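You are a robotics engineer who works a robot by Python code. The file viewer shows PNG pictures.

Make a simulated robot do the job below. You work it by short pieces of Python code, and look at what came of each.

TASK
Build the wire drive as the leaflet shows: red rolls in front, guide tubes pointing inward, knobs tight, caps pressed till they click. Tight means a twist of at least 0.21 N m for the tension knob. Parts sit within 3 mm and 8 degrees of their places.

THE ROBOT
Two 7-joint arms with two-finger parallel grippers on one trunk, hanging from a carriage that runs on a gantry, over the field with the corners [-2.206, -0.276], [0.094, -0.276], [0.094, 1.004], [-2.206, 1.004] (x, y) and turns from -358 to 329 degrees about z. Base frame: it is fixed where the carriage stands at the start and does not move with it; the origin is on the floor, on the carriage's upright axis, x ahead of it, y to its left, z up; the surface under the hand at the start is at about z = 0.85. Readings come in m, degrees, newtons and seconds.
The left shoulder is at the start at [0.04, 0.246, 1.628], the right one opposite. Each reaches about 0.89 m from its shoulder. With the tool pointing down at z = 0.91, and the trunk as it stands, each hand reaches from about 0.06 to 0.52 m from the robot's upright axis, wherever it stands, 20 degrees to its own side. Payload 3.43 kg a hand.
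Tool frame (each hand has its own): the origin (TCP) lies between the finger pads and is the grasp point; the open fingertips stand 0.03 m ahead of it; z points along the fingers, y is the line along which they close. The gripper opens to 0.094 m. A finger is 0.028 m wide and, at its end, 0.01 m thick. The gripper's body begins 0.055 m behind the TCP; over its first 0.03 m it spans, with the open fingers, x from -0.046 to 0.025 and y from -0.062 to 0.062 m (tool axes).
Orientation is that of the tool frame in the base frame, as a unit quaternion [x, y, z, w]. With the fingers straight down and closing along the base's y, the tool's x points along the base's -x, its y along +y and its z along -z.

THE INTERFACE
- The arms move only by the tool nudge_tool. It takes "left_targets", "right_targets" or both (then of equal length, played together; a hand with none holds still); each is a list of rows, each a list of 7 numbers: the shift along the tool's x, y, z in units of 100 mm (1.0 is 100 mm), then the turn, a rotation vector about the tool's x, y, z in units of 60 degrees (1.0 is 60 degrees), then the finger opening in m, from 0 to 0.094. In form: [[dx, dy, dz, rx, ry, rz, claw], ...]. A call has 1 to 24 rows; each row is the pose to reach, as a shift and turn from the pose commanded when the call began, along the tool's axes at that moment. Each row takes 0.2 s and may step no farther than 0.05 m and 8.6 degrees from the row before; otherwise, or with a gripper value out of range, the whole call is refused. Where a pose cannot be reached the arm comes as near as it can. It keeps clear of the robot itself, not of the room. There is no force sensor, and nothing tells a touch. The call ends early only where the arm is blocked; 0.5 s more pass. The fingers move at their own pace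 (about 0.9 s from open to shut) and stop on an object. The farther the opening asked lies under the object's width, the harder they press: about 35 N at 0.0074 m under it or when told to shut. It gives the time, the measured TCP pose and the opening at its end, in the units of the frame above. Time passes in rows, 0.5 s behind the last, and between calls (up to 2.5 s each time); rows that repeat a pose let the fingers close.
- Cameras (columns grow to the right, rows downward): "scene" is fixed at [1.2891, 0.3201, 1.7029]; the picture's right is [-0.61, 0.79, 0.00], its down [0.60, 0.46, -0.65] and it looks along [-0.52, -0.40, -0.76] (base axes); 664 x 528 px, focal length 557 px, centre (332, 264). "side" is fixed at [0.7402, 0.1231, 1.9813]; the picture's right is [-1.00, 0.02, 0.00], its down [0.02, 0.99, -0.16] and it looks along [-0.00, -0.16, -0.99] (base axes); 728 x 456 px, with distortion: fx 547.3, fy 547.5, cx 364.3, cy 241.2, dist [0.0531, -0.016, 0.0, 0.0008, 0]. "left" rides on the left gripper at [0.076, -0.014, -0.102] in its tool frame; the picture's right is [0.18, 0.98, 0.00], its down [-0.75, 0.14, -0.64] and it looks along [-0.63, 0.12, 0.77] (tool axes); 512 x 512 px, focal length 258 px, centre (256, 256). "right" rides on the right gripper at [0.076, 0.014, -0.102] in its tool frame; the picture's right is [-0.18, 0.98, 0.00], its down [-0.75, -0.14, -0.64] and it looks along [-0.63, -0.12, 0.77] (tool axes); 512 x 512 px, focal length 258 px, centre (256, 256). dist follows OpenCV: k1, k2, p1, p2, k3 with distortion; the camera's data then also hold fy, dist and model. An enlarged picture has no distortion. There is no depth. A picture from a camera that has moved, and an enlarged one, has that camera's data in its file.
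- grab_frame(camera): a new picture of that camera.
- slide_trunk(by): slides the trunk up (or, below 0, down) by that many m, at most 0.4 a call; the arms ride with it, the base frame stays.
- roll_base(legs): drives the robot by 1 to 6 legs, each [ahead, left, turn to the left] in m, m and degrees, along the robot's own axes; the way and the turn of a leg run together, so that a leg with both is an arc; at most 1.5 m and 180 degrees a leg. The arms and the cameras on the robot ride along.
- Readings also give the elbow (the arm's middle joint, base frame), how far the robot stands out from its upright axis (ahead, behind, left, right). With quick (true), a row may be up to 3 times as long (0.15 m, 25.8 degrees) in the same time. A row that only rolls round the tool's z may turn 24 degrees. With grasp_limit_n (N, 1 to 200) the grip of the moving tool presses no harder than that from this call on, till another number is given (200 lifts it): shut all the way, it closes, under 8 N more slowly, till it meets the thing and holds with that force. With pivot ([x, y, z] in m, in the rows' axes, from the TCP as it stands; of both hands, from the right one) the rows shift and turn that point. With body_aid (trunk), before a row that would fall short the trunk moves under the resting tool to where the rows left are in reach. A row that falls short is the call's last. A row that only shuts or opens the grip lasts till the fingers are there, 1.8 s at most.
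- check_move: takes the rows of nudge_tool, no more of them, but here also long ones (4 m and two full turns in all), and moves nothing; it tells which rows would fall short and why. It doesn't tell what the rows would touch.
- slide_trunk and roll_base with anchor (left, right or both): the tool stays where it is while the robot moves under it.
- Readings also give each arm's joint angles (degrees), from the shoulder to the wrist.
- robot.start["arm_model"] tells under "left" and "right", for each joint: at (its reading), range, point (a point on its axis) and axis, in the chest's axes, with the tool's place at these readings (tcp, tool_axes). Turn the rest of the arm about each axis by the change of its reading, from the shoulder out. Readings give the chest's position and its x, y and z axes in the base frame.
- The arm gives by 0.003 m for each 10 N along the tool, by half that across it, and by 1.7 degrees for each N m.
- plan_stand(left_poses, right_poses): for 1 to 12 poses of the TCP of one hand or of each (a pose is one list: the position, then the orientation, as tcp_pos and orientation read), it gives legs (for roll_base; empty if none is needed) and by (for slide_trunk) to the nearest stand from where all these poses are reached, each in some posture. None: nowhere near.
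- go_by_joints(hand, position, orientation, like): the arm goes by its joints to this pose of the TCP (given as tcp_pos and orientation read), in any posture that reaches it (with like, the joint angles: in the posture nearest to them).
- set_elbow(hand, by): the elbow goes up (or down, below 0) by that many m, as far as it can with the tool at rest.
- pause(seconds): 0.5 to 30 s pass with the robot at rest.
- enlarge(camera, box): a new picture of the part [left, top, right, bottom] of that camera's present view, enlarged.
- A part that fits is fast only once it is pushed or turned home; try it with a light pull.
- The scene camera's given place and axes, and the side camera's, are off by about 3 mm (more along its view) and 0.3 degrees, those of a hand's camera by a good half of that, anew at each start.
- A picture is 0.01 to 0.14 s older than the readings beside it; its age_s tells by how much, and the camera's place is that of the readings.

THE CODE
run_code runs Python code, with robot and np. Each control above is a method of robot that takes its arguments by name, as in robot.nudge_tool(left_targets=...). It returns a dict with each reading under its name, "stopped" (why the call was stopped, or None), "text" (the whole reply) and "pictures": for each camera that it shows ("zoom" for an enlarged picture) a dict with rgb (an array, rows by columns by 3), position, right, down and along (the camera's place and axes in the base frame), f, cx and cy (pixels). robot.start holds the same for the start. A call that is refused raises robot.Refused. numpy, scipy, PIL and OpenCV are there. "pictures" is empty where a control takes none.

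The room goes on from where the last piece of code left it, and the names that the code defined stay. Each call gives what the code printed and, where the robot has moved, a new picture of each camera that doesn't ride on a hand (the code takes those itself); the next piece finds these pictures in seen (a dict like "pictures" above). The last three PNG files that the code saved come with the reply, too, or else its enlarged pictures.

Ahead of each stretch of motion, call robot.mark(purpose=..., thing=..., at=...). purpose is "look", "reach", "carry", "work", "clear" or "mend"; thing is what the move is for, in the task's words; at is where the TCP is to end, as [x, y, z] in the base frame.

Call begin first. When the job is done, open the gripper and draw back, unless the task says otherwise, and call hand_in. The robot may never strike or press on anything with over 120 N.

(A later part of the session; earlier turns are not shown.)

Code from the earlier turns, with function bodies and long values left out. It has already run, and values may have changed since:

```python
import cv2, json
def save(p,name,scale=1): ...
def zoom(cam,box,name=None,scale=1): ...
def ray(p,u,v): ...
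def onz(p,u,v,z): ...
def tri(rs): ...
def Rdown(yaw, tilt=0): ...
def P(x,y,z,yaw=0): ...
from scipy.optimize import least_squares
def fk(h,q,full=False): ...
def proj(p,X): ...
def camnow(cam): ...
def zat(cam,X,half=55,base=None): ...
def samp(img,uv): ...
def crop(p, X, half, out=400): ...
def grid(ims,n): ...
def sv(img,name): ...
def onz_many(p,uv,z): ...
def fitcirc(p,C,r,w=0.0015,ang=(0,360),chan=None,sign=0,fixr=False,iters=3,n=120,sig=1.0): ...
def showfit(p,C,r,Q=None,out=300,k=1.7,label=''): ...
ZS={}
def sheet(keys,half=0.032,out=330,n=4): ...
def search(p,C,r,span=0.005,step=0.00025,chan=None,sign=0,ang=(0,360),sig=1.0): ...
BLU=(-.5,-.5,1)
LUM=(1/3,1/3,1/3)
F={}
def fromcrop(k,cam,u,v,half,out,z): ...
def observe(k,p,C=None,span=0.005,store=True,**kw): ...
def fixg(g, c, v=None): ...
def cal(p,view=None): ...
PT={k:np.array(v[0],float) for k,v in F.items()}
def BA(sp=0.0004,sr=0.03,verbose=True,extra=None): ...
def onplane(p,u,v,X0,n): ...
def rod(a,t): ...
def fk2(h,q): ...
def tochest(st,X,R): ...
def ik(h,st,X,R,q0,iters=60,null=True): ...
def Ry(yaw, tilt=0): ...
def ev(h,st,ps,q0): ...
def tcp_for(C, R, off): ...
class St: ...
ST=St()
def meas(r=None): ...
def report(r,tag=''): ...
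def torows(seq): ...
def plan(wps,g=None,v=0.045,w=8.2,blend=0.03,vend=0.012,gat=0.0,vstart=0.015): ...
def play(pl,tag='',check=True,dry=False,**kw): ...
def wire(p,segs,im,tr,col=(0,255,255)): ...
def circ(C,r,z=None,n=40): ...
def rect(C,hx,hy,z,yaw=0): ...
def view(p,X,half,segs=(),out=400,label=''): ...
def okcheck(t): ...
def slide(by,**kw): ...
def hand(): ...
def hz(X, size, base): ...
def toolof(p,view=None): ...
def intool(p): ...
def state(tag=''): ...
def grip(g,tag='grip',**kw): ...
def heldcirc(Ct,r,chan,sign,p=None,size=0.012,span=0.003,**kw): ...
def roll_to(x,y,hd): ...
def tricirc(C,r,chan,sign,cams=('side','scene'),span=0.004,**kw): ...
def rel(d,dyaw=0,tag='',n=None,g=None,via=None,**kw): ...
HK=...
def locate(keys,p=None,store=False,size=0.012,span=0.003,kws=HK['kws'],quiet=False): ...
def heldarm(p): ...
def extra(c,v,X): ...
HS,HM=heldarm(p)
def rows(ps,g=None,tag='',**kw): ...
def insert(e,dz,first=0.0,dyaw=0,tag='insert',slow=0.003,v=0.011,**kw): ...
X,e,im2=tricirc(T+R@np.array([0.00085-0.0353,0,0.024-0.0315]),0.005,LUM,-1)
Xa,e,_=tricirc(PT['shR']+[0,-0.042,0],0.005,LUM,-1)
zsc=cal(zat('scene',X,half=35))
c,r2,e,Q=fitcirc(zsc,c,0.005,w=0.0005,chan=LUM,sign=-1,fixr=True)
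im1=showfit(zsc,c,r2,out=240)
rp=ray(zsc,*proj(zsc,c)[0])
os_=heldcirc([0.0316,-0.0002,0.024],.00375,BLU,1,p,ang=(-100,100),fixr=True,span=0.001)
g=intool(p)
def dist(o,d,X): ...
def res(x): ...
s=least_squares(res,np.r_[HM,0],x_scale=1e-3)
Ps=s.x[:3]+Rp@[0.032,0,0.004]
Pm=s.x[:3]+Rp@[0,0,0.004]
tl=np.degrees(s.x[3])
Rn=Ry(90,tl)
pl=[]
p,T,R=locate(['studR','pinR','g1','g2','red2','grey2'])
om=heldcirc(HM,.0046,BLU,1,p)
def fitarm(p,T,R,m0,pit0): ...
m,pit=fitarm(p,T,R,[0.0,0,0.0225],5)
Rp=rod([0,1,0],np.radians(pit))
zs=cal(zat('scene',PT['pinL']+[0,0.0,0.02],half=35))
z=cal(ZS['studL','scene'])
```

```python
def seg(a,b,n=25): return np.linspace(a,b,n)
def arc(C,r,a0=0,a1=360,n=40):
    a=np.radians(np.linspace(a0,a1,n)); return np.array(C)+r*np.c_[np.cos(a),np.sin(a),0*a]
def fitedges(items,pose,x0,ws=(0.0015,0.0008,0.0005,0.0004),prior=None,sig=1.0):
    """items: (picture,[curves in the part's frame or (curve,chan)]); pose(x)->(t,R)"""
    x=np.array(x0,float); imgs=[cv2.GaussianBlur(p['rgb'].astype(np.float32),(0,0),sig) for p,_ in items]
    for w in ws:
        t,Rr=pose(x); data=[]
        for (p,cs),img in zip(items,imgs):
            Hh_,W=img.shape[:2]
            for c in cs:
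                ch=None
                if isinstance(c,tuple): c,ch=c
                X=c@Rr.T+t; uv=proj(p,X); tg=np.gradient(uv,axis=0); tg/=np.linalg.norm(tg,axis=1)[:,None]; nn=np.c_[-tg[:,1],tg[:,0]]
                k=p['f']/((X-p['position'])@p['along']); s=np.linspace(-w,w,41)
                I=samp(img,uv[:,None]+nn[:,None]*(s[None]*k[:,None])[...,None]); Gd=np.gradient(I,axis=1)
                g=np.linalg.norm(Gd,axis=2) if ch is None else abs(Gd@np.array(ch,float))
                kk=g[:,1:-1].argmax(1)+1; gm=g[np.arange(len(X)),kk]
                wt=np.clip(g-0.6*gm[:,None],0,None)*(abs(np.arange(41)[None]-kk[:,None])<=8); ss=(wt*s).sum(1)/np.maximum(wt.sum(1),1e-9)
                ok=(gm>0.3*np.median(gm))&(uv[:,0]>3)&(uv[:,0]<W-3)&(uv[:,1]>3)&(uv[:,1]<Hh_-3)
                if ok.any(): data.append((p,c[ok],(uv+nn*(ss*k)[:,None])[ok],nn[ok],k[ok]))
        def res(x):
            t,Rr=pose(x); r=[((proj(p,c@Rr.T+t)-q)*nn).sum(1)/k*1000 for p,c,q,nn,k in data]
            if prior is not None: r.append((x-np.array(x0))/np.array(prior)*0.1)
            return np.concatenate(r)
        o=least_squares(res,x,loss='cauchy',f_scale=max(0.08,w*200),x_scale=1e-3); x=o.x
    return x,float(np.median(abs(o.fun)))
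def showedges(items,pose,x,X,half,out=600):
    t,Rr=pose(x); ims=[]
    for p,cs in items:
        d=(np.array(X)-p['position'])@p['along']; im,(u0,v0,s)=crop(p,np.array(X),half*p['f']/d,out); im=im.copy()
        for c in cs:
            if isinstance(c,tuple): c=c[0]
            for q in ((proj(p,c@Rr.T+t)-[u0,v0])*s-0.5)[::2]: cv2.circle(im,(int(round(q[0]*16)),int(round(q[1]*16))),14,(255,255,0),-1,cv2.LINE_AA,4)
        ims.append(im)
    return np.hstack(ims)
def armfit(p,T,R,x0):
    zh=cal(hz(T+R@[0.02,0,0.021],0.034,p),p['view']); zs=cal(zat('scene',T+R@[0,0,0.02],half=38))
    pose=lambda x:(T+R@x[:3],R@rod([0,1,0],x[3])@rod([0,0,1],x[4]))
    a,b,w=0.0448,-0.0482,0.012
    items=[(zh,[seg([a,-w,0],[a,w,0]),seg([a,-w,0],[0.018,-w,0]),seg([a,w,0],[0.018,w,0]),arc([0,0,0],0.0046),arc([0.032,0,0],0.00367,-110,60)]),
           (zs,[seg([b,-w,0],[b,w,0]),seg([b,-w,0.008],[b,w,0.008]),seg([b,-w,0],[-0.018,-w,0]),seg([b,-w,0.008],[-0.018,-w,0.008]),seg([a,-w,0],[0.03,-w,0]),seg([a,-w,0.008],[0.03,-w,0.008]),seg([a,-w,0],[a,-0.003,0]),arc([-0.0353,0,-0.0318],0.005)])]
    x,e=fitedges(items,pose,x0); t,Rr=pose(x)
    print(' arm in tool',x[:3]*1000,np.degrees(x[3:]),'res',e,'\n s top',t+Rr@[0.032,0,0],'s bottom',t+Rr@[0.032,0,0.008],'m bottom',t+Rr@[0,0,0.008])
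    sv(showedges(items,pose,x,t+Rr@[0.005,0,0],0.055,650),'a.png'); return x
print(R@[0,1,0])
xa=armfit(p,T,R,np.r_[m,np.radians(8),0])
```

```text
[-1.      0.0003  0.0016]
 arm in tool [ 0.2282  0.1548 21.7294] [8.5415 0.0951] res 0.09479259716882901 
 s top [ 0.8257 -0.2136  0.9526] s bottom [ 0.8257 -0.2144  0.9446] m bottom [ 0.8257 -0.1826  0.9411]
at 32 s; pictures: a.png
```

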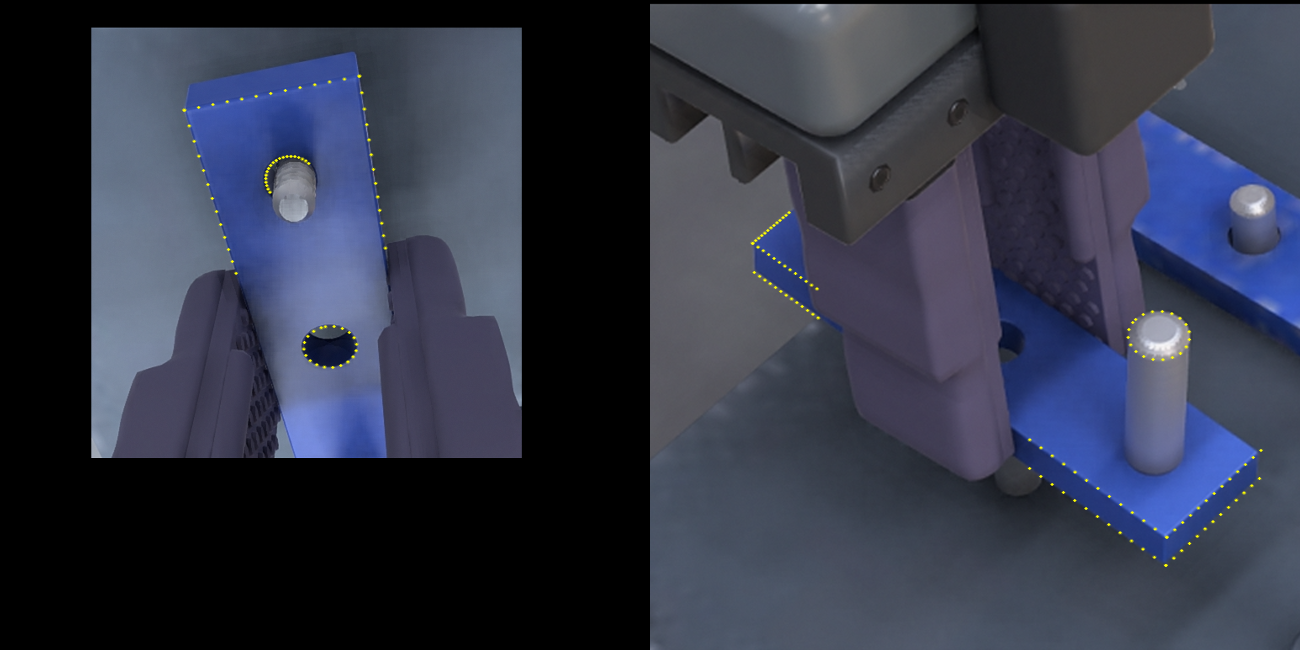

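```python
tl=np.degrees(xa[3]); Rp=rod([0,1,0],xa[3]); Psb=xa[:3]+Rp@[0.032,0,0.008]; Pmb=xa[:3]+Rp@[0,0,0.008]
Xn=np.r_[PT['studL'][:2],0.9475]-Ry(90,tl)@Psb
Xm=np.r_[PT['studL'][:2],0.9470]-Ry(90,(tl+ST.tilt)/2)@Psb
print(Xn-ST.X)
play([(np.r_[Xm,90,(tl+ST.tilt)/2],ST.g),(np.r_[Xn,90,tl],ST.g)],'lift+level')
p,T,R=locate(['studR','pinR','g1','g2','red2','grey2'])
xa=armfit(p,T,R,xa); print(PT['studL'])
```

```text
[ 0.0004 -0.0026  0.0099]
lift+level t 32.6 tcp [ 0.8255 -0.185   0.9747] dev mm [ 0.4 -0.4 -2.3] deg [0.46 0.22 0.34] gap 0.023 q [26.6, 17.5, 38.2, 52.6, -35.0, -81.1, -46.6] el [ 0.5  -0.32  1.23] 
 locate v25 [ 0.8248 -0.1857  0.9742] dev [-0.27 -1.09 -2.83] [0.45 0.2  0.29] noise [-0.3 -0.7  1. ] [-0.04  0.05 -0.06] res mm [ 0.01  0.04  0.01 -0.    0.03  0.04 -0.02 -0.05  0.01 -0.02 -0.03 -0.01]
 arm in tool [ 0.1356  0.1591 21.6471] [9.0541 0.0564] res 0.1172920769543763 
 s top [ 0.8247 -0.2144  0.9528] s bottom [ 0.8247 -0.2144  0.9448] m bottom [ 0.8245 -0.1824  0.9448]
[ 0.8249 -0.2136  0.9623]
at 33 s; pictures: scene, side, a.png
```

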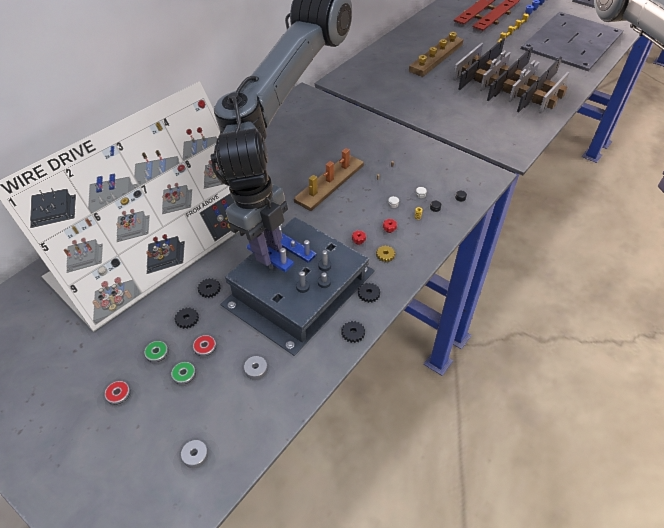

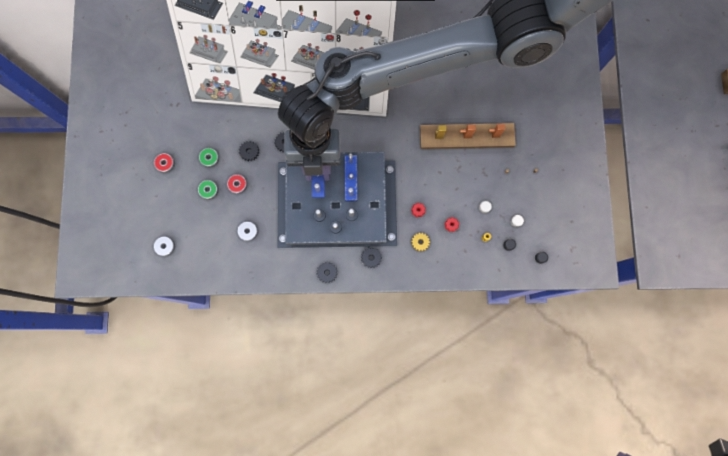

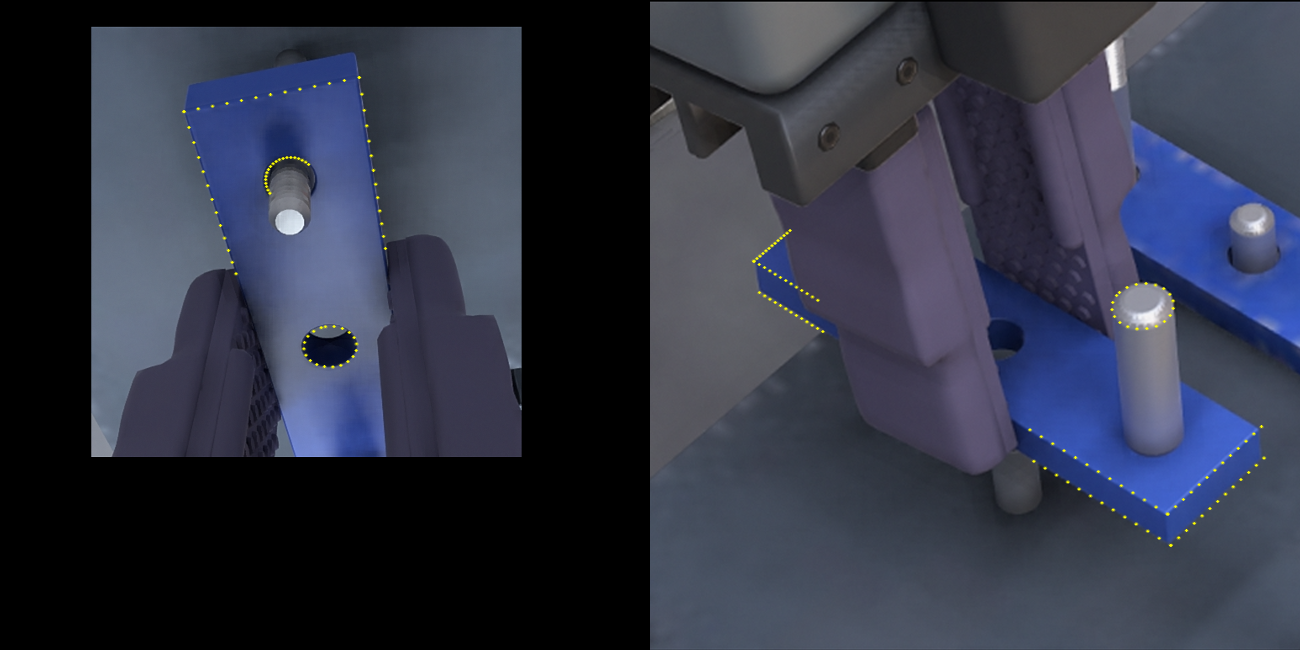

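```python
ST.X=T.copy()
rows([(0.0002,0.0009,0.001)],tag='centre')
p,T,R=locate(['studR','pinR','g1','g2','red2','grey2'])
xa=armfit(p,T,R,xa); print(PT['studL'])
```

```text
centre t 33.2 tcp [ 0.8267 -0.1856  0.975 ] dev mm [ 1.7 -0.8 -0.2] deg [0.21 0.14 0.25] gap 0.023 q [26.8, 17.6, 37.8, 52.5, -34.8, -81.2, -46.5] el [ 0.5  -0.32  1.23] 
 locate v26 [ 0.8254 -0.1853  0.9754] dev [ 0.35 -0.57  0.19] [0.15 0.18 0.19] noise [-0.7  0.5 -0. ] [ 0.06  0.03 -0.02] res mm [-0.01 -0.    0.01  0.01  0.05  0.03 -0.02 -0.05  0.03 -0.03 -0.06  0.04]
 arm in tool [ 0.2531  0.1319 21.6202] [9.002  0.0854] res 0.10618396735589455 
 s top [ 0.8252 -0.2143  0.9541] s bottom [ 0.8252 -0.2144  0.9461] m bottom [ 0.8251 -0.1824  0.946 ]
[ 0.8249 -0.2136  0.9623]
at 33 s; pictures: scene, side, a.png
```

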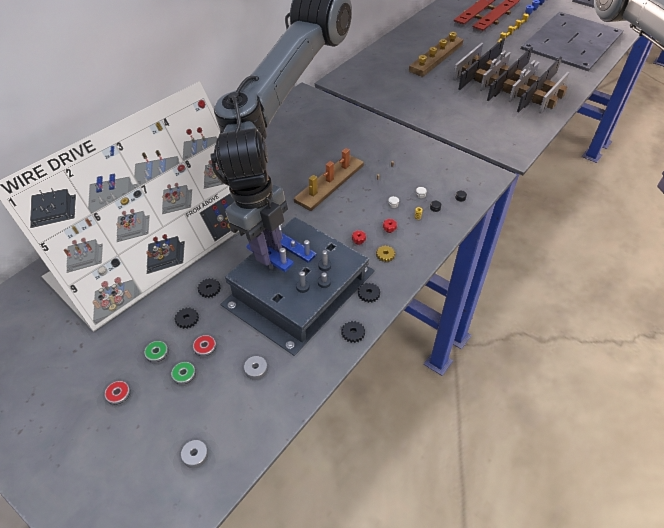

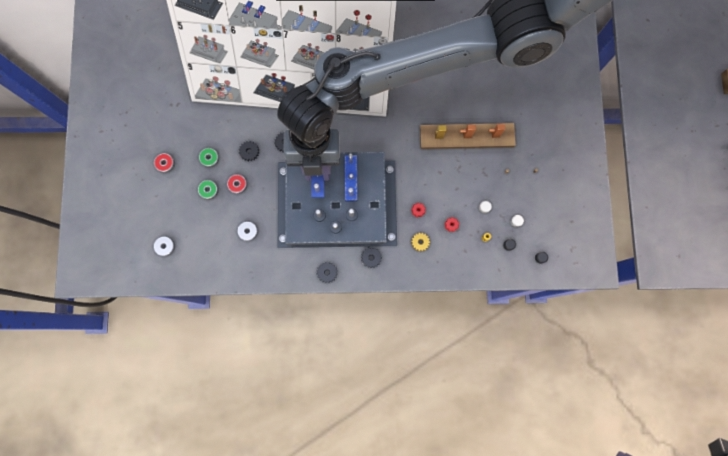

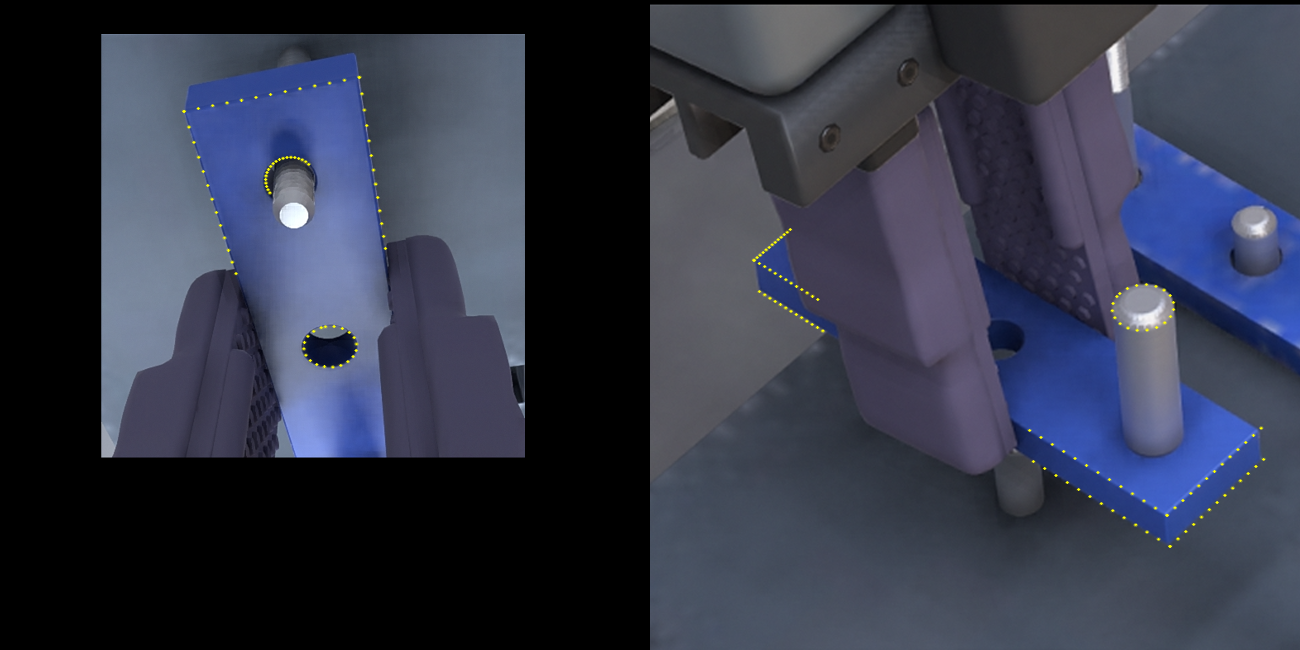

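```python
p,T,R=locate(['studL','studR','pinR','g1','g2','red2','grey2'])
rows([(0.0000,0.0008,0.0),(0.0000,0.0008,-0.002),(0.0000,0.0008,-0.005)],tag='try')
p,T,R=locate(['studL','studR','pinR','g1','g2','red2','grey2'])
xa=armfit(p,T,R,xa); print(PT['studL'])
```

```text
locate v27 [ 0.8254 -0.1853  0.9754] dev [ 0.35 -0.55  0.19] [0.14 0.18 0.19] noise [-0.7  0.5 -0. ] [ 0.05  0.03 -0.03] res mm [ 0.    0.04 -0.01 -0.02  0.01 -0.    0.05  0.03 -0.01 -0.05  0.03 -0.04 -0.06  0.05]
try t 33.9 tcp [ 0.8273 -0.184   0.972 ] dev mm [ 2.3 -0.   1.8] deg [-0.02  0.22  0.34] gap 0.023 q [26.9, 17.9, 37.1, 51.7, -34.3, -80.7, -46.4] el [ 0.5  -0.32  1.23] 
 locate v28 [ 0.8257 -0.1838  0.9734] dev [0.73 0.17 3.18] [0.01 0.18 0.18] noise [-0.5  0.2 -0.7] [0.04 0.02 0.05] res mm [-0.01  0.04 -0.01 -0.03  0.01 -0.02  0.04  0.03 -0.03 -0.05  0.04 -0.03 -0.04  0.04]
 arm in tool [ 0.1721  0.1256 21.4583] [8.9711 0.1279] res 0.11888555289103672 
 s top [ 0.8256 -0.2128  0.9524] s bottom [ 0.8255 -0.2128  0.9444] m bottom [ 0.8255 -0.1808  0.9441]
[ 0.8249 -0.2136  0.9623]
at 34 s; pictures: scene, side, a.png
```

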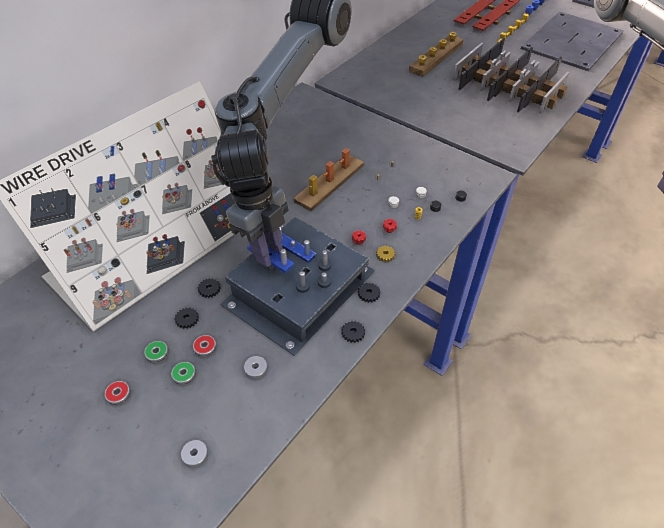

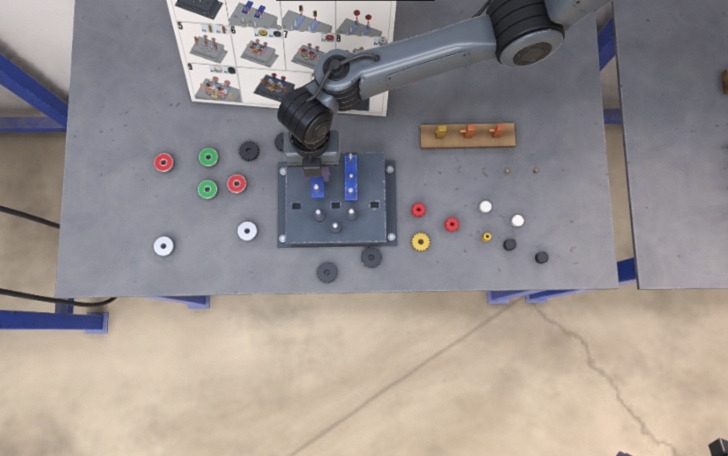

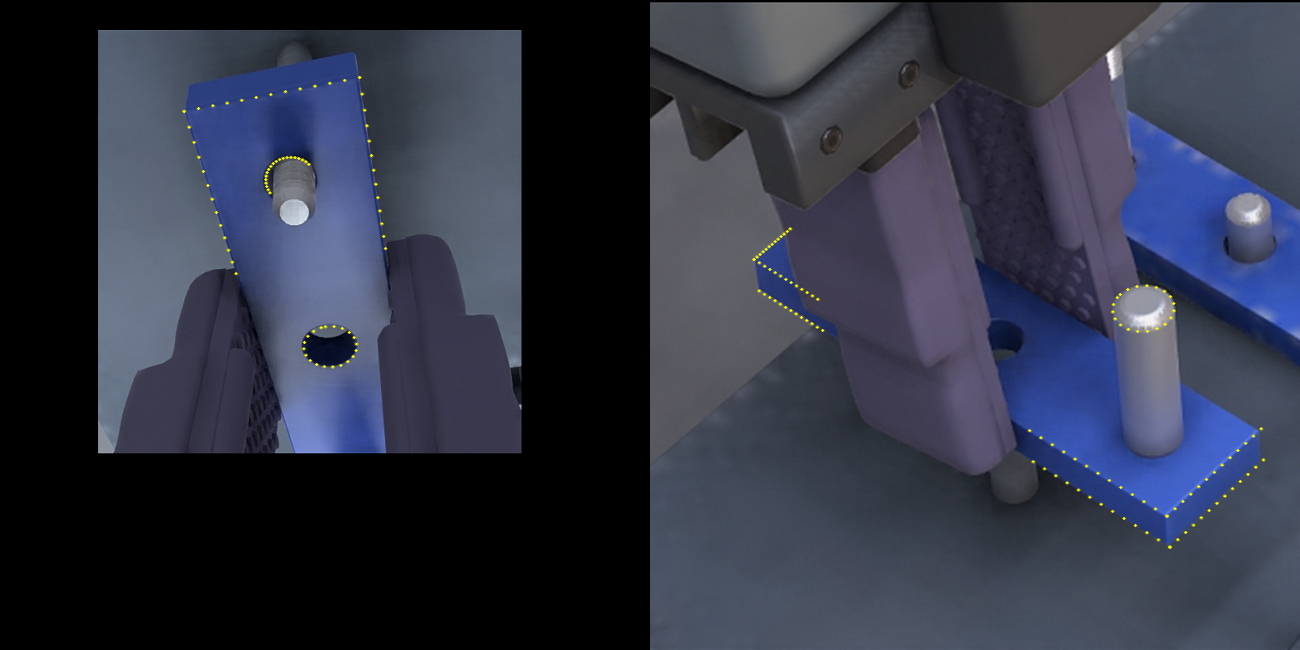

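```python
rows([(-0.0003,-0.0004,0.0),(-0.0006,-0.0008,0),(-0.0009,-0.0012,0)],tag='slide in')
p,T,R=locate(['studL','studR','pinR','g1','g2','red2','grey2'])
xa=armfit(p,T,R,xa); print(PT['studL'])
```

```text
slide in t 34.8 tcp [ 0.8256 -0.1845  0.9729] dev mm [1.5 0.7 2.7] deg [-0.02 -0.09  0.16] gap 0.023 q [26.6, 17.7, 37.4, 52.2, -34.6, -80.7, -46.4] el [ 0.5  -0.32  1.23] 
 locate v29 [ 0.8255 -0.1844  0.9735] dev [1.41 0.73 3.26] [0.11 0.02 0.22] noise [ 0.2 -0.2 -0.3] [0.03 0.01 0.03] res mm [ 0.01  0.04 -0.01 -0.02 -0.   -0.01  0.03  0.03 -0.03 -0.05  0.05 -0.02 -0.05  0.04]
 arm in tool [ 0.1122  0.1042 21.5383] [9.0093 0.1247] res 0.10720604704786907 
 s top [ 0.8254 -0.2133  0.9523] s bottom [ 0.8254 -0.2134  0.9443] m bottom [ 0.8254 -0.1814  0.9441]
[ 0.8249 -0.2136  0.9623]
at 35 s; pictures: scene, side, a.png
```

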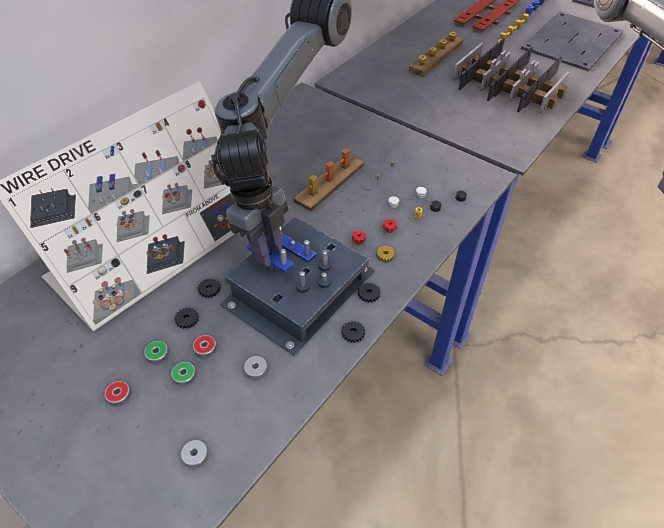

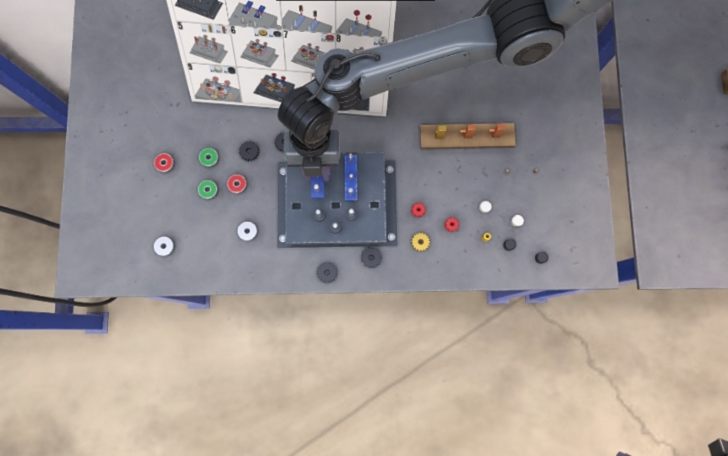

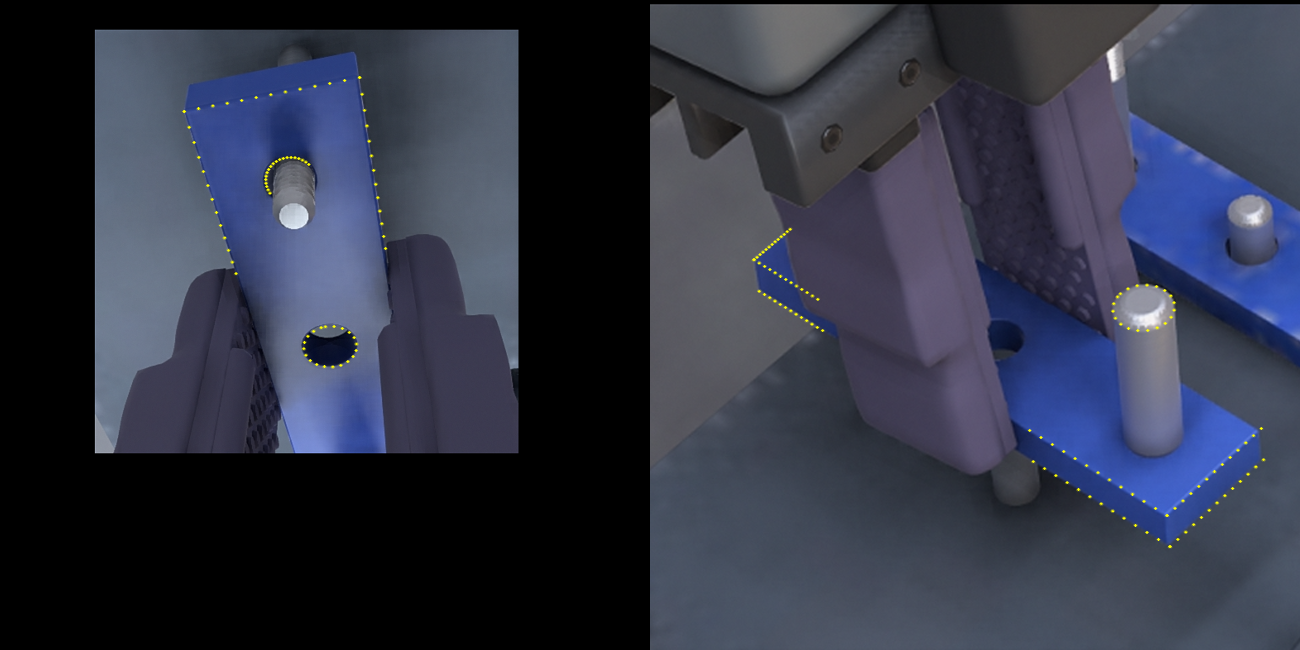

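```python
rows([(-0.0005,-0.0002,0.0),(-0.0005,-0.0002,-0.002),(-0.0005,-0.0002,-0.005)],tag='down')
p,T,R=locate(['studL','studR','pinR','g1','g2','red2','grey2'])
xa=armfit(p,T,R,xa); print(PT['studL'],PT['pinL'])
```

```text
down t 35.7 tcp [ 0.8265 -0.1849  0.9722] dev mm [2.9 0.5 7. ] deg [-0.27  0.16  0.09] gap 0.0231 q [26.7, 17.9, 36.8, 51.7, -34.1, -80.5, -46.3] el [ 0.5  -0.32  1.23] 
 locate v30 [ 0.8258 -0.1843  0.9723] dev [2.16 1.06 7.09] [-0.28  0.17  0.1 ] noise [-0.5 -0.4  0.5] [-0.01 -0.01  0.03] res mm [ 0.03  0.06 -0.01 -0.02 -0.01 -0.03  0.01  0.02 -0.03 -0.04  0.04 -0.02 -0.03  0.02]
 arm in tool [-0.0139  0.1056 21.2806] [10.195   0.1485] res 0.1008900360914842 
 s top [ 0.8256 -0.2132  0.9523] s bottom [ 0.8255 -0.2135  0.9443] m bottom [ 0.8256 -0.1815  0.9432]
[ 0.8249 -0.2136  0.9623] [ 0.8249 -0.1816  0.9288]
at 36 s; pictures: scene, side, a.png
```

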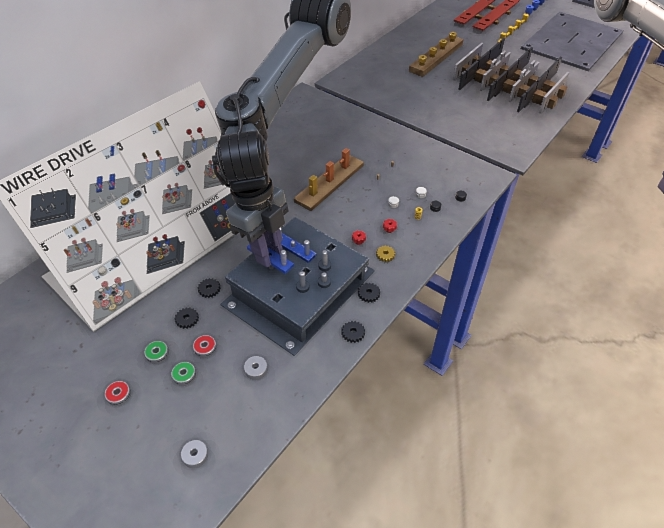

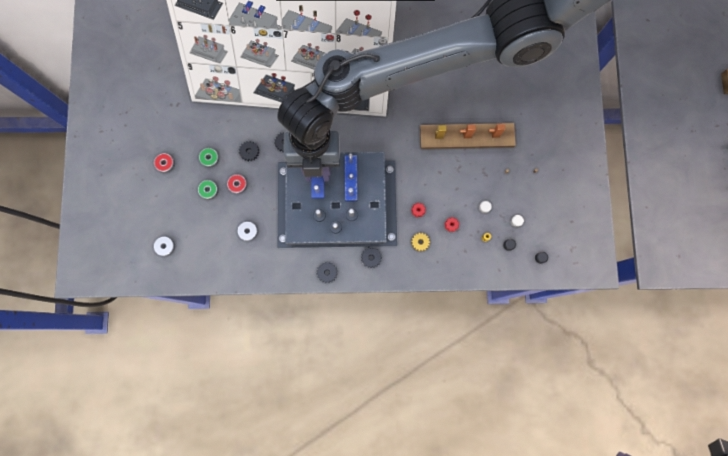

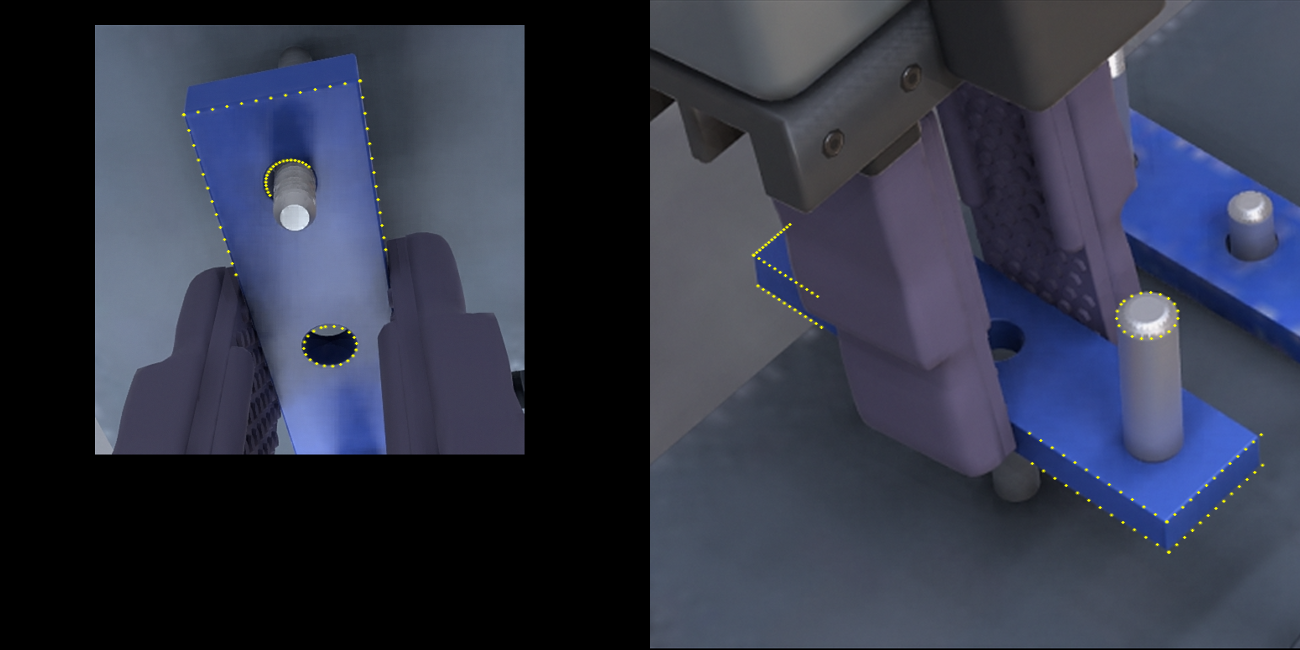

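```python
rows([(-0.0005,0,0.0018),(-0.001,0,0.0018),(-0.0016,0,0.0018)],tag='sweep')
p,T,R=locate(['studL','studR','pinR','g1','g2','red2','grey2'])
xa=armfit(p,T,R,xa); print(PT['studL'],PT['pinL'])
```

```text
sweep t 36.5 tcp [ 0.8262 -0.1851  0.9722] dev mm [4.2 0.3 5.2] deg [-0.02 -0.27  0.31] gap 0.0232 q [26.4, 17.7, 37.1, 52.3, -34.5, -80.4, -46.3] el [ 0.5  -0.32  1.22] 
 locate v31 [ 0.8255 -0.1844  0.9721] dev [3.45 0.95 5.09] [-0.01 -0.15  0.25] noise [-0.8 -0.  -0.9] [0.06 0.06 0.04] res mm [-0.03  0.04 -0.01 -0.02  0.01 -0.01  0.07  0.03 -0.03 -0.06  0.04 -0.04 -0.04  0.06]
 arm in tool [-0.0633  0.0322 21.0244] [10.5415  0.2824] res 0.10819066055565053 
 s top [ 0.8254 -0.2132  0.9524] s bottom [ 0.8255 -0.2135  0.9444] m bottom [ 0.8255 -0.1815  0.9433]
[ 0.8249 -0.2136  0.9623] [ 0.8249 -0.1816  0.9288]
at 37 s; pictures: scene, side, a.png
```

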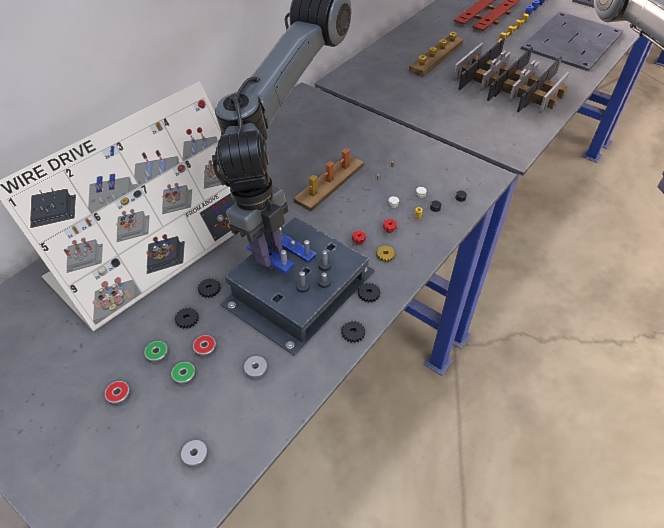

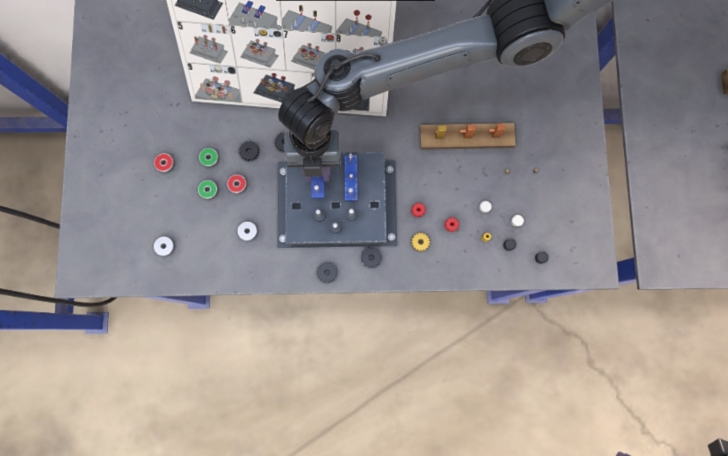

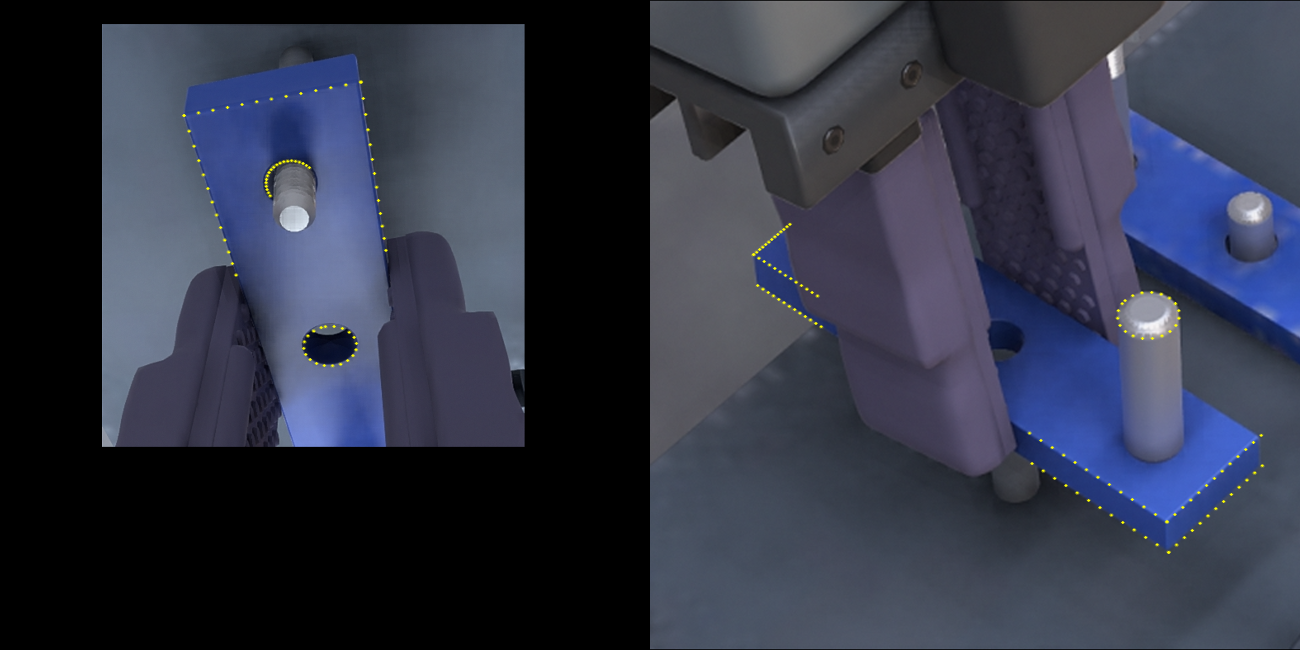

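```python
rows([(-0.0004,0,0.0006),(-0.0008,0,0.0012),(-0.0012,0,0.0016)],tag='sweep')
p,T,R=locate(['studL','studR','pinR','g1','g2','red2','grey2'])
xa=armfit(p,T,R,xa); print(PT['studL'],PT['pinL'])
```

```text
sweep t 37.2 tcp [ 0.8247 -0.1846  0.9699] dev mm [3.9 0.8 1.3] deg [ 0.3  -0.45  0.62] gap 0.0232 q [26.0, 17.4, 37.5, 52.7, -34.8, -80.0, -46.5] el [ 0.5  -0.32  1.23] 
 locate v32 [ 0.8238 -0.1851  0.9702] dev [3.01 0.25 1.6 ] [ 0.38 -0.36  0.48] noise [-0.5 -0.1 -0.4] [-0.07 -0.01  0.02] res mm [ 0.03  0.06 -0.06 -0.01 -0.03 -0.03 -3.29 -2.35  0.03  0.07  0.15  0.03  0.06  0.04]
 arm in tool [-0.0003  0.0882 21.4428] [10.6324  0.0749] res 0.0978609040651244 
 s top [ 0.824  -0.2138  0.95  ] s bottom [ 0.8241 -0.214   0.942 ] m bottom [ 0.8239 -0.182   0.941 ]
[ 0.8249 -0.2136  0.9623] [ 0.8249 -0.1816  0.9288]
at 37 s; pictures: scene, side, a.png
```

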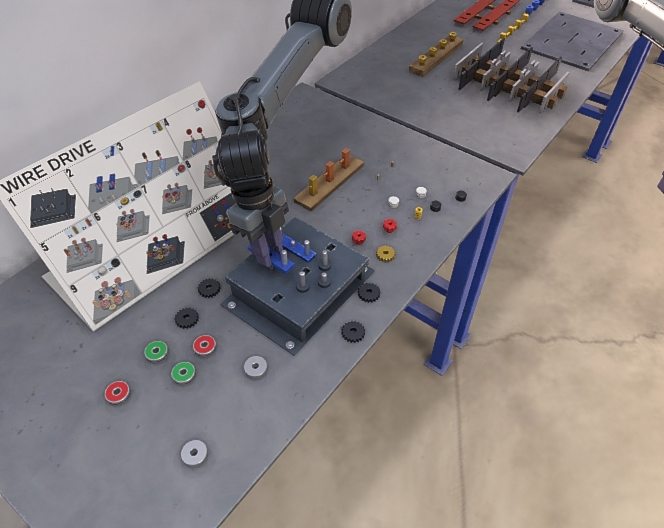

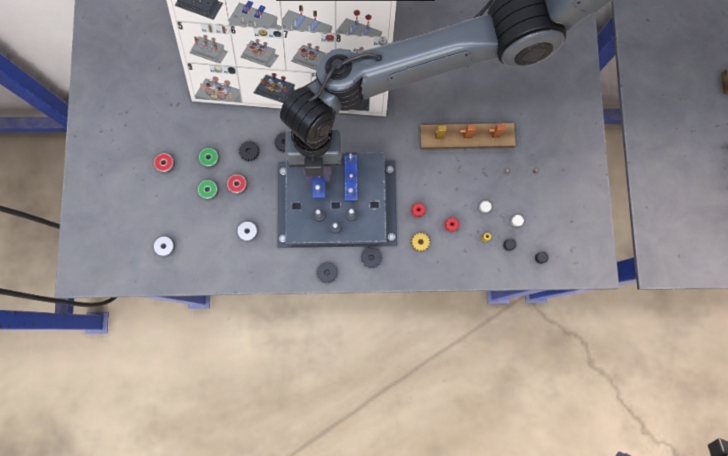

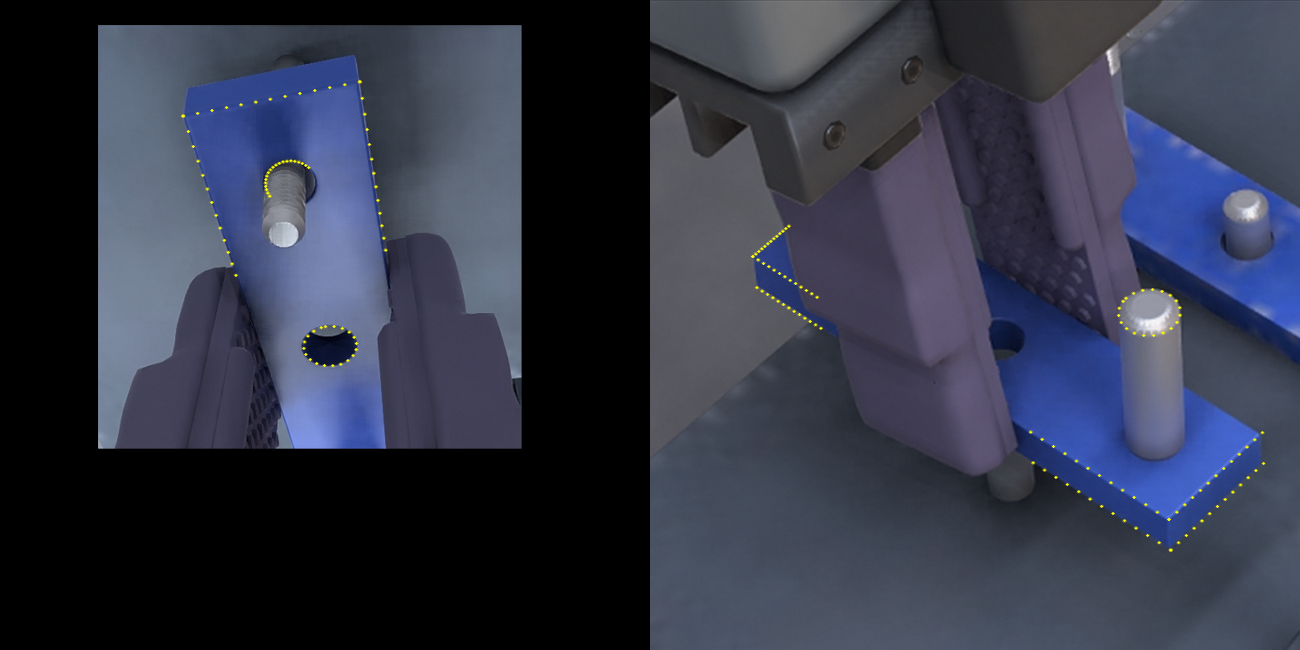

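```python
tl=10.2; Rp=rod([0,1,0],xa[3]); Psb=xa[:3]+Rp@[0.032,0,0.008]
off=np.array([0.0012,0.0003,0.0025])   # how the hand stands against its aim when going down
pl=[(np.r_[np.r_[PT['studL'][:2],z]-Ry(90,tl)@Psb-off,90,tl],ST.g) for z in(0.9405,0.937,0.933,0.930,0.927,0.923,0.919,0.9165)]
print(pl[0][0][:3]-ST.X)
robot.mark(purpose='carry',thing='second blue pressure arm',at=list(pl[-1][0][:3]))
play(pl,'seat')
p,T,R=locate(['studL','studR','pinR','g1','red2'])
xa=armfit(p,T,R,xa); print(PT['studL'],PT['pinL'])
```

```text
[ 0.003  -0.0002 -0.0017]
seat t 39.1 tcp [ 0.8247 -0.1851  0.9439] dev mm [0.9 0.5 1. ] deg [ 0.19 -0.    0.  ] gap 0.0232 q [26.8, 19.1, 36.3, 46.0, -32.6, -74.2, -48.4] el [ 0.5  -0.32  1.23] 
 locate v33 [ 0.8243 -0.1854  0.9442] dev [0.45 0.2  1.37] [0.3  0.09 0.1 ] noise [ 0.2 -0.7 -0.6] [0.08 0.08 0.07] res mm [-0.17  0.07  0.19 -0.01  0.01 -0.07  0.26  4.66 -1.18 -0.36]
 arm in tool [ 0.5883  0.0245 20.7044] [10.9718  0.2533] res 0.11701473387684128 
 s top [ 0.8241 -0.2142  0.924 ] s bottom [ 0.8241 -0.2143  0.916 ] m bottom [ 0.8242 -0.1823  0.9158]
[ 0.8249 -0.2136  0.9623] [ 0.8249 -0.1816  0.9288]
at 39 s; pictures: scene, side, a.png
```

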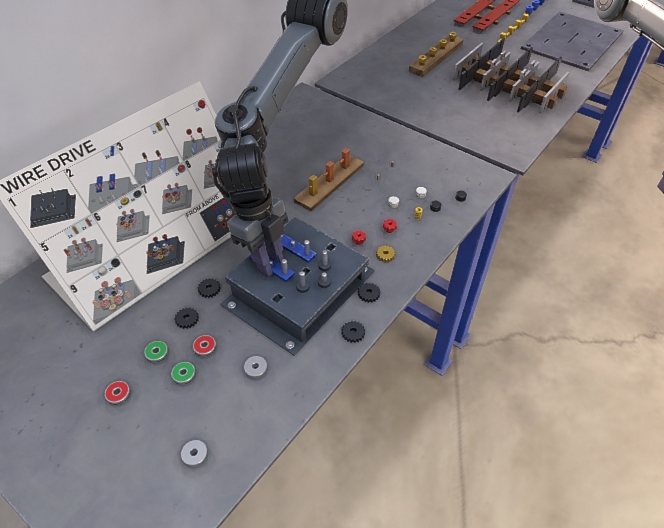

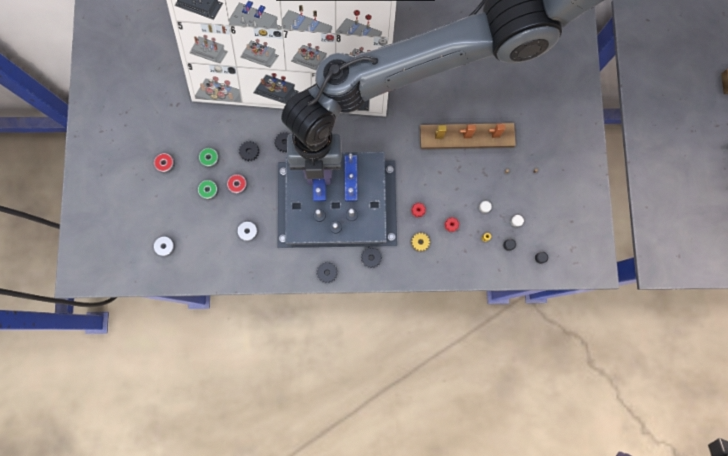

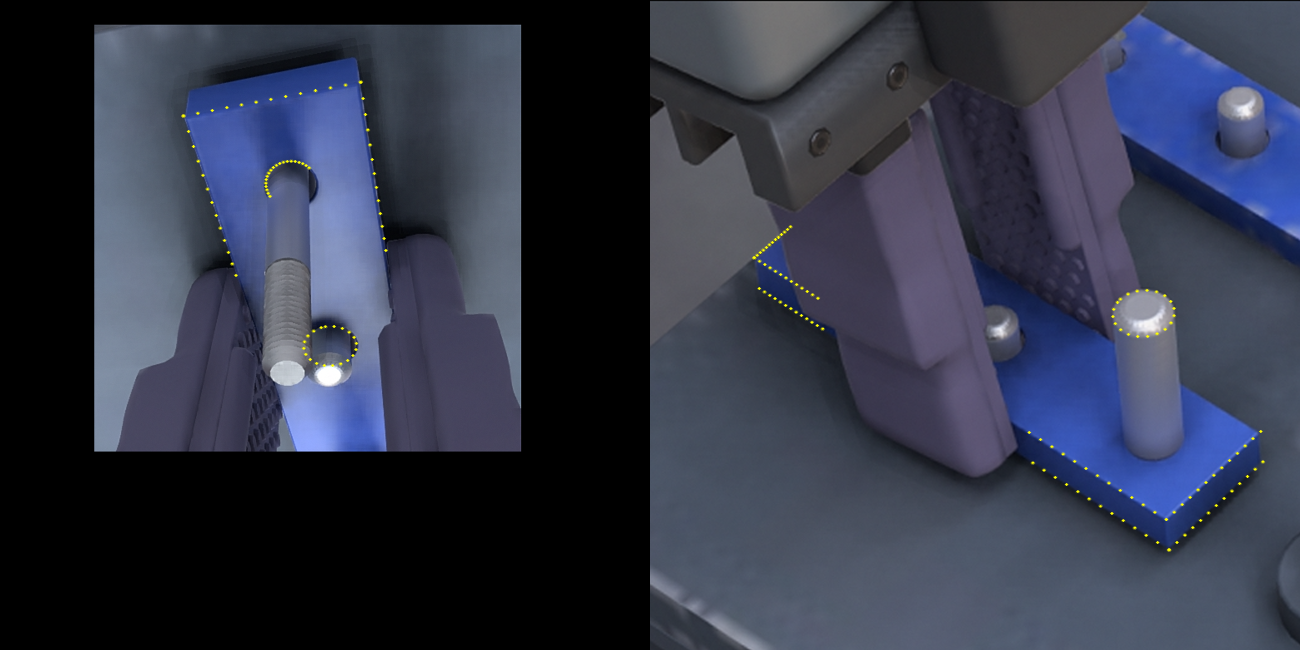

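```python
robot.mark(purpose='clear',thing='second blue pressure arm',at=[0.824,-0.185,1.0])
grip(0.034)
ST.X=T.copy(); C=PT['sp1']
robot.mark(purpose='reach',thing='first spring',at=[C[0],C[1],0.892])
play(plan([(ST.X[0],ST.X[1]+0.002,1.018,90,5),(0.72,-0.14,1.015,90,0),(C[0]+0.02,C[1],0.975,90,0),(C[0],C[1],0.92,90,0)],blend=[0.022,0.04,0.04]),'over sp1')
p,T,R=locate(['sp1','knob2']); save(p,'a.png',1.3)
zs=zoom('scene',[130,70,275,230],'b.png',1.5); zs['cam']='scene'; zd=zoom('side',[330,0,470,130],'c.png',1.5); zd['cam']='side'
for nm,k in(('apR','shR'),('apL','shL')):
    X,e,_=tricirc(PT[k]+[0,-0.042,0],0.005,LUM,-1); print(nm,X,e); PT[nm]=X; F[nm]=[X,0.005,LUM,-1]; HK['kws'][nm]=dict(fixr=True)
```

```text
grip t 39.6 tcp [ 0.8249 -0.1851  0.9438] dev mm [1.1 0.5 0.9] deg [ 0.02 -0.01  0.08] gap 0.0339 q [26.8, 19.1, 36.2, 45.8, -32.5, -74.2, -48.4] el [ 0.5  -0.32  1.23] 
over sp1 t 42.6 tcp [ 0.486 -0.066  0.919] dev mm [ 1.2 -1.1 -1. ] deg [0.08 0.24 0.16] gap 0.0339 q [-4.4, 1.6, -2.5, 91.5, -30.7, -86.8, -6.6] el [ 0.31 -0.37  1.16] 
 locate v34 [ 0.486  -0.0663  0.9204] dev [ 1.24 -1.42  0.4 ] [0.09 0.35 0.13] noise [-0.5 -0.1  0.3] [ 0.    0.01 -0.01] res mm [ 0.    0.02 -0.   -0.02]
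apR [ 0.7616 -0.1465  0.9524] 1.0161878942634288e-05
apL [ 0.8245 -0.1471  0.9523] 1.1740471592163708e-05
at 43 s; pictures: scene, side, a.png, b.png, c.png
```

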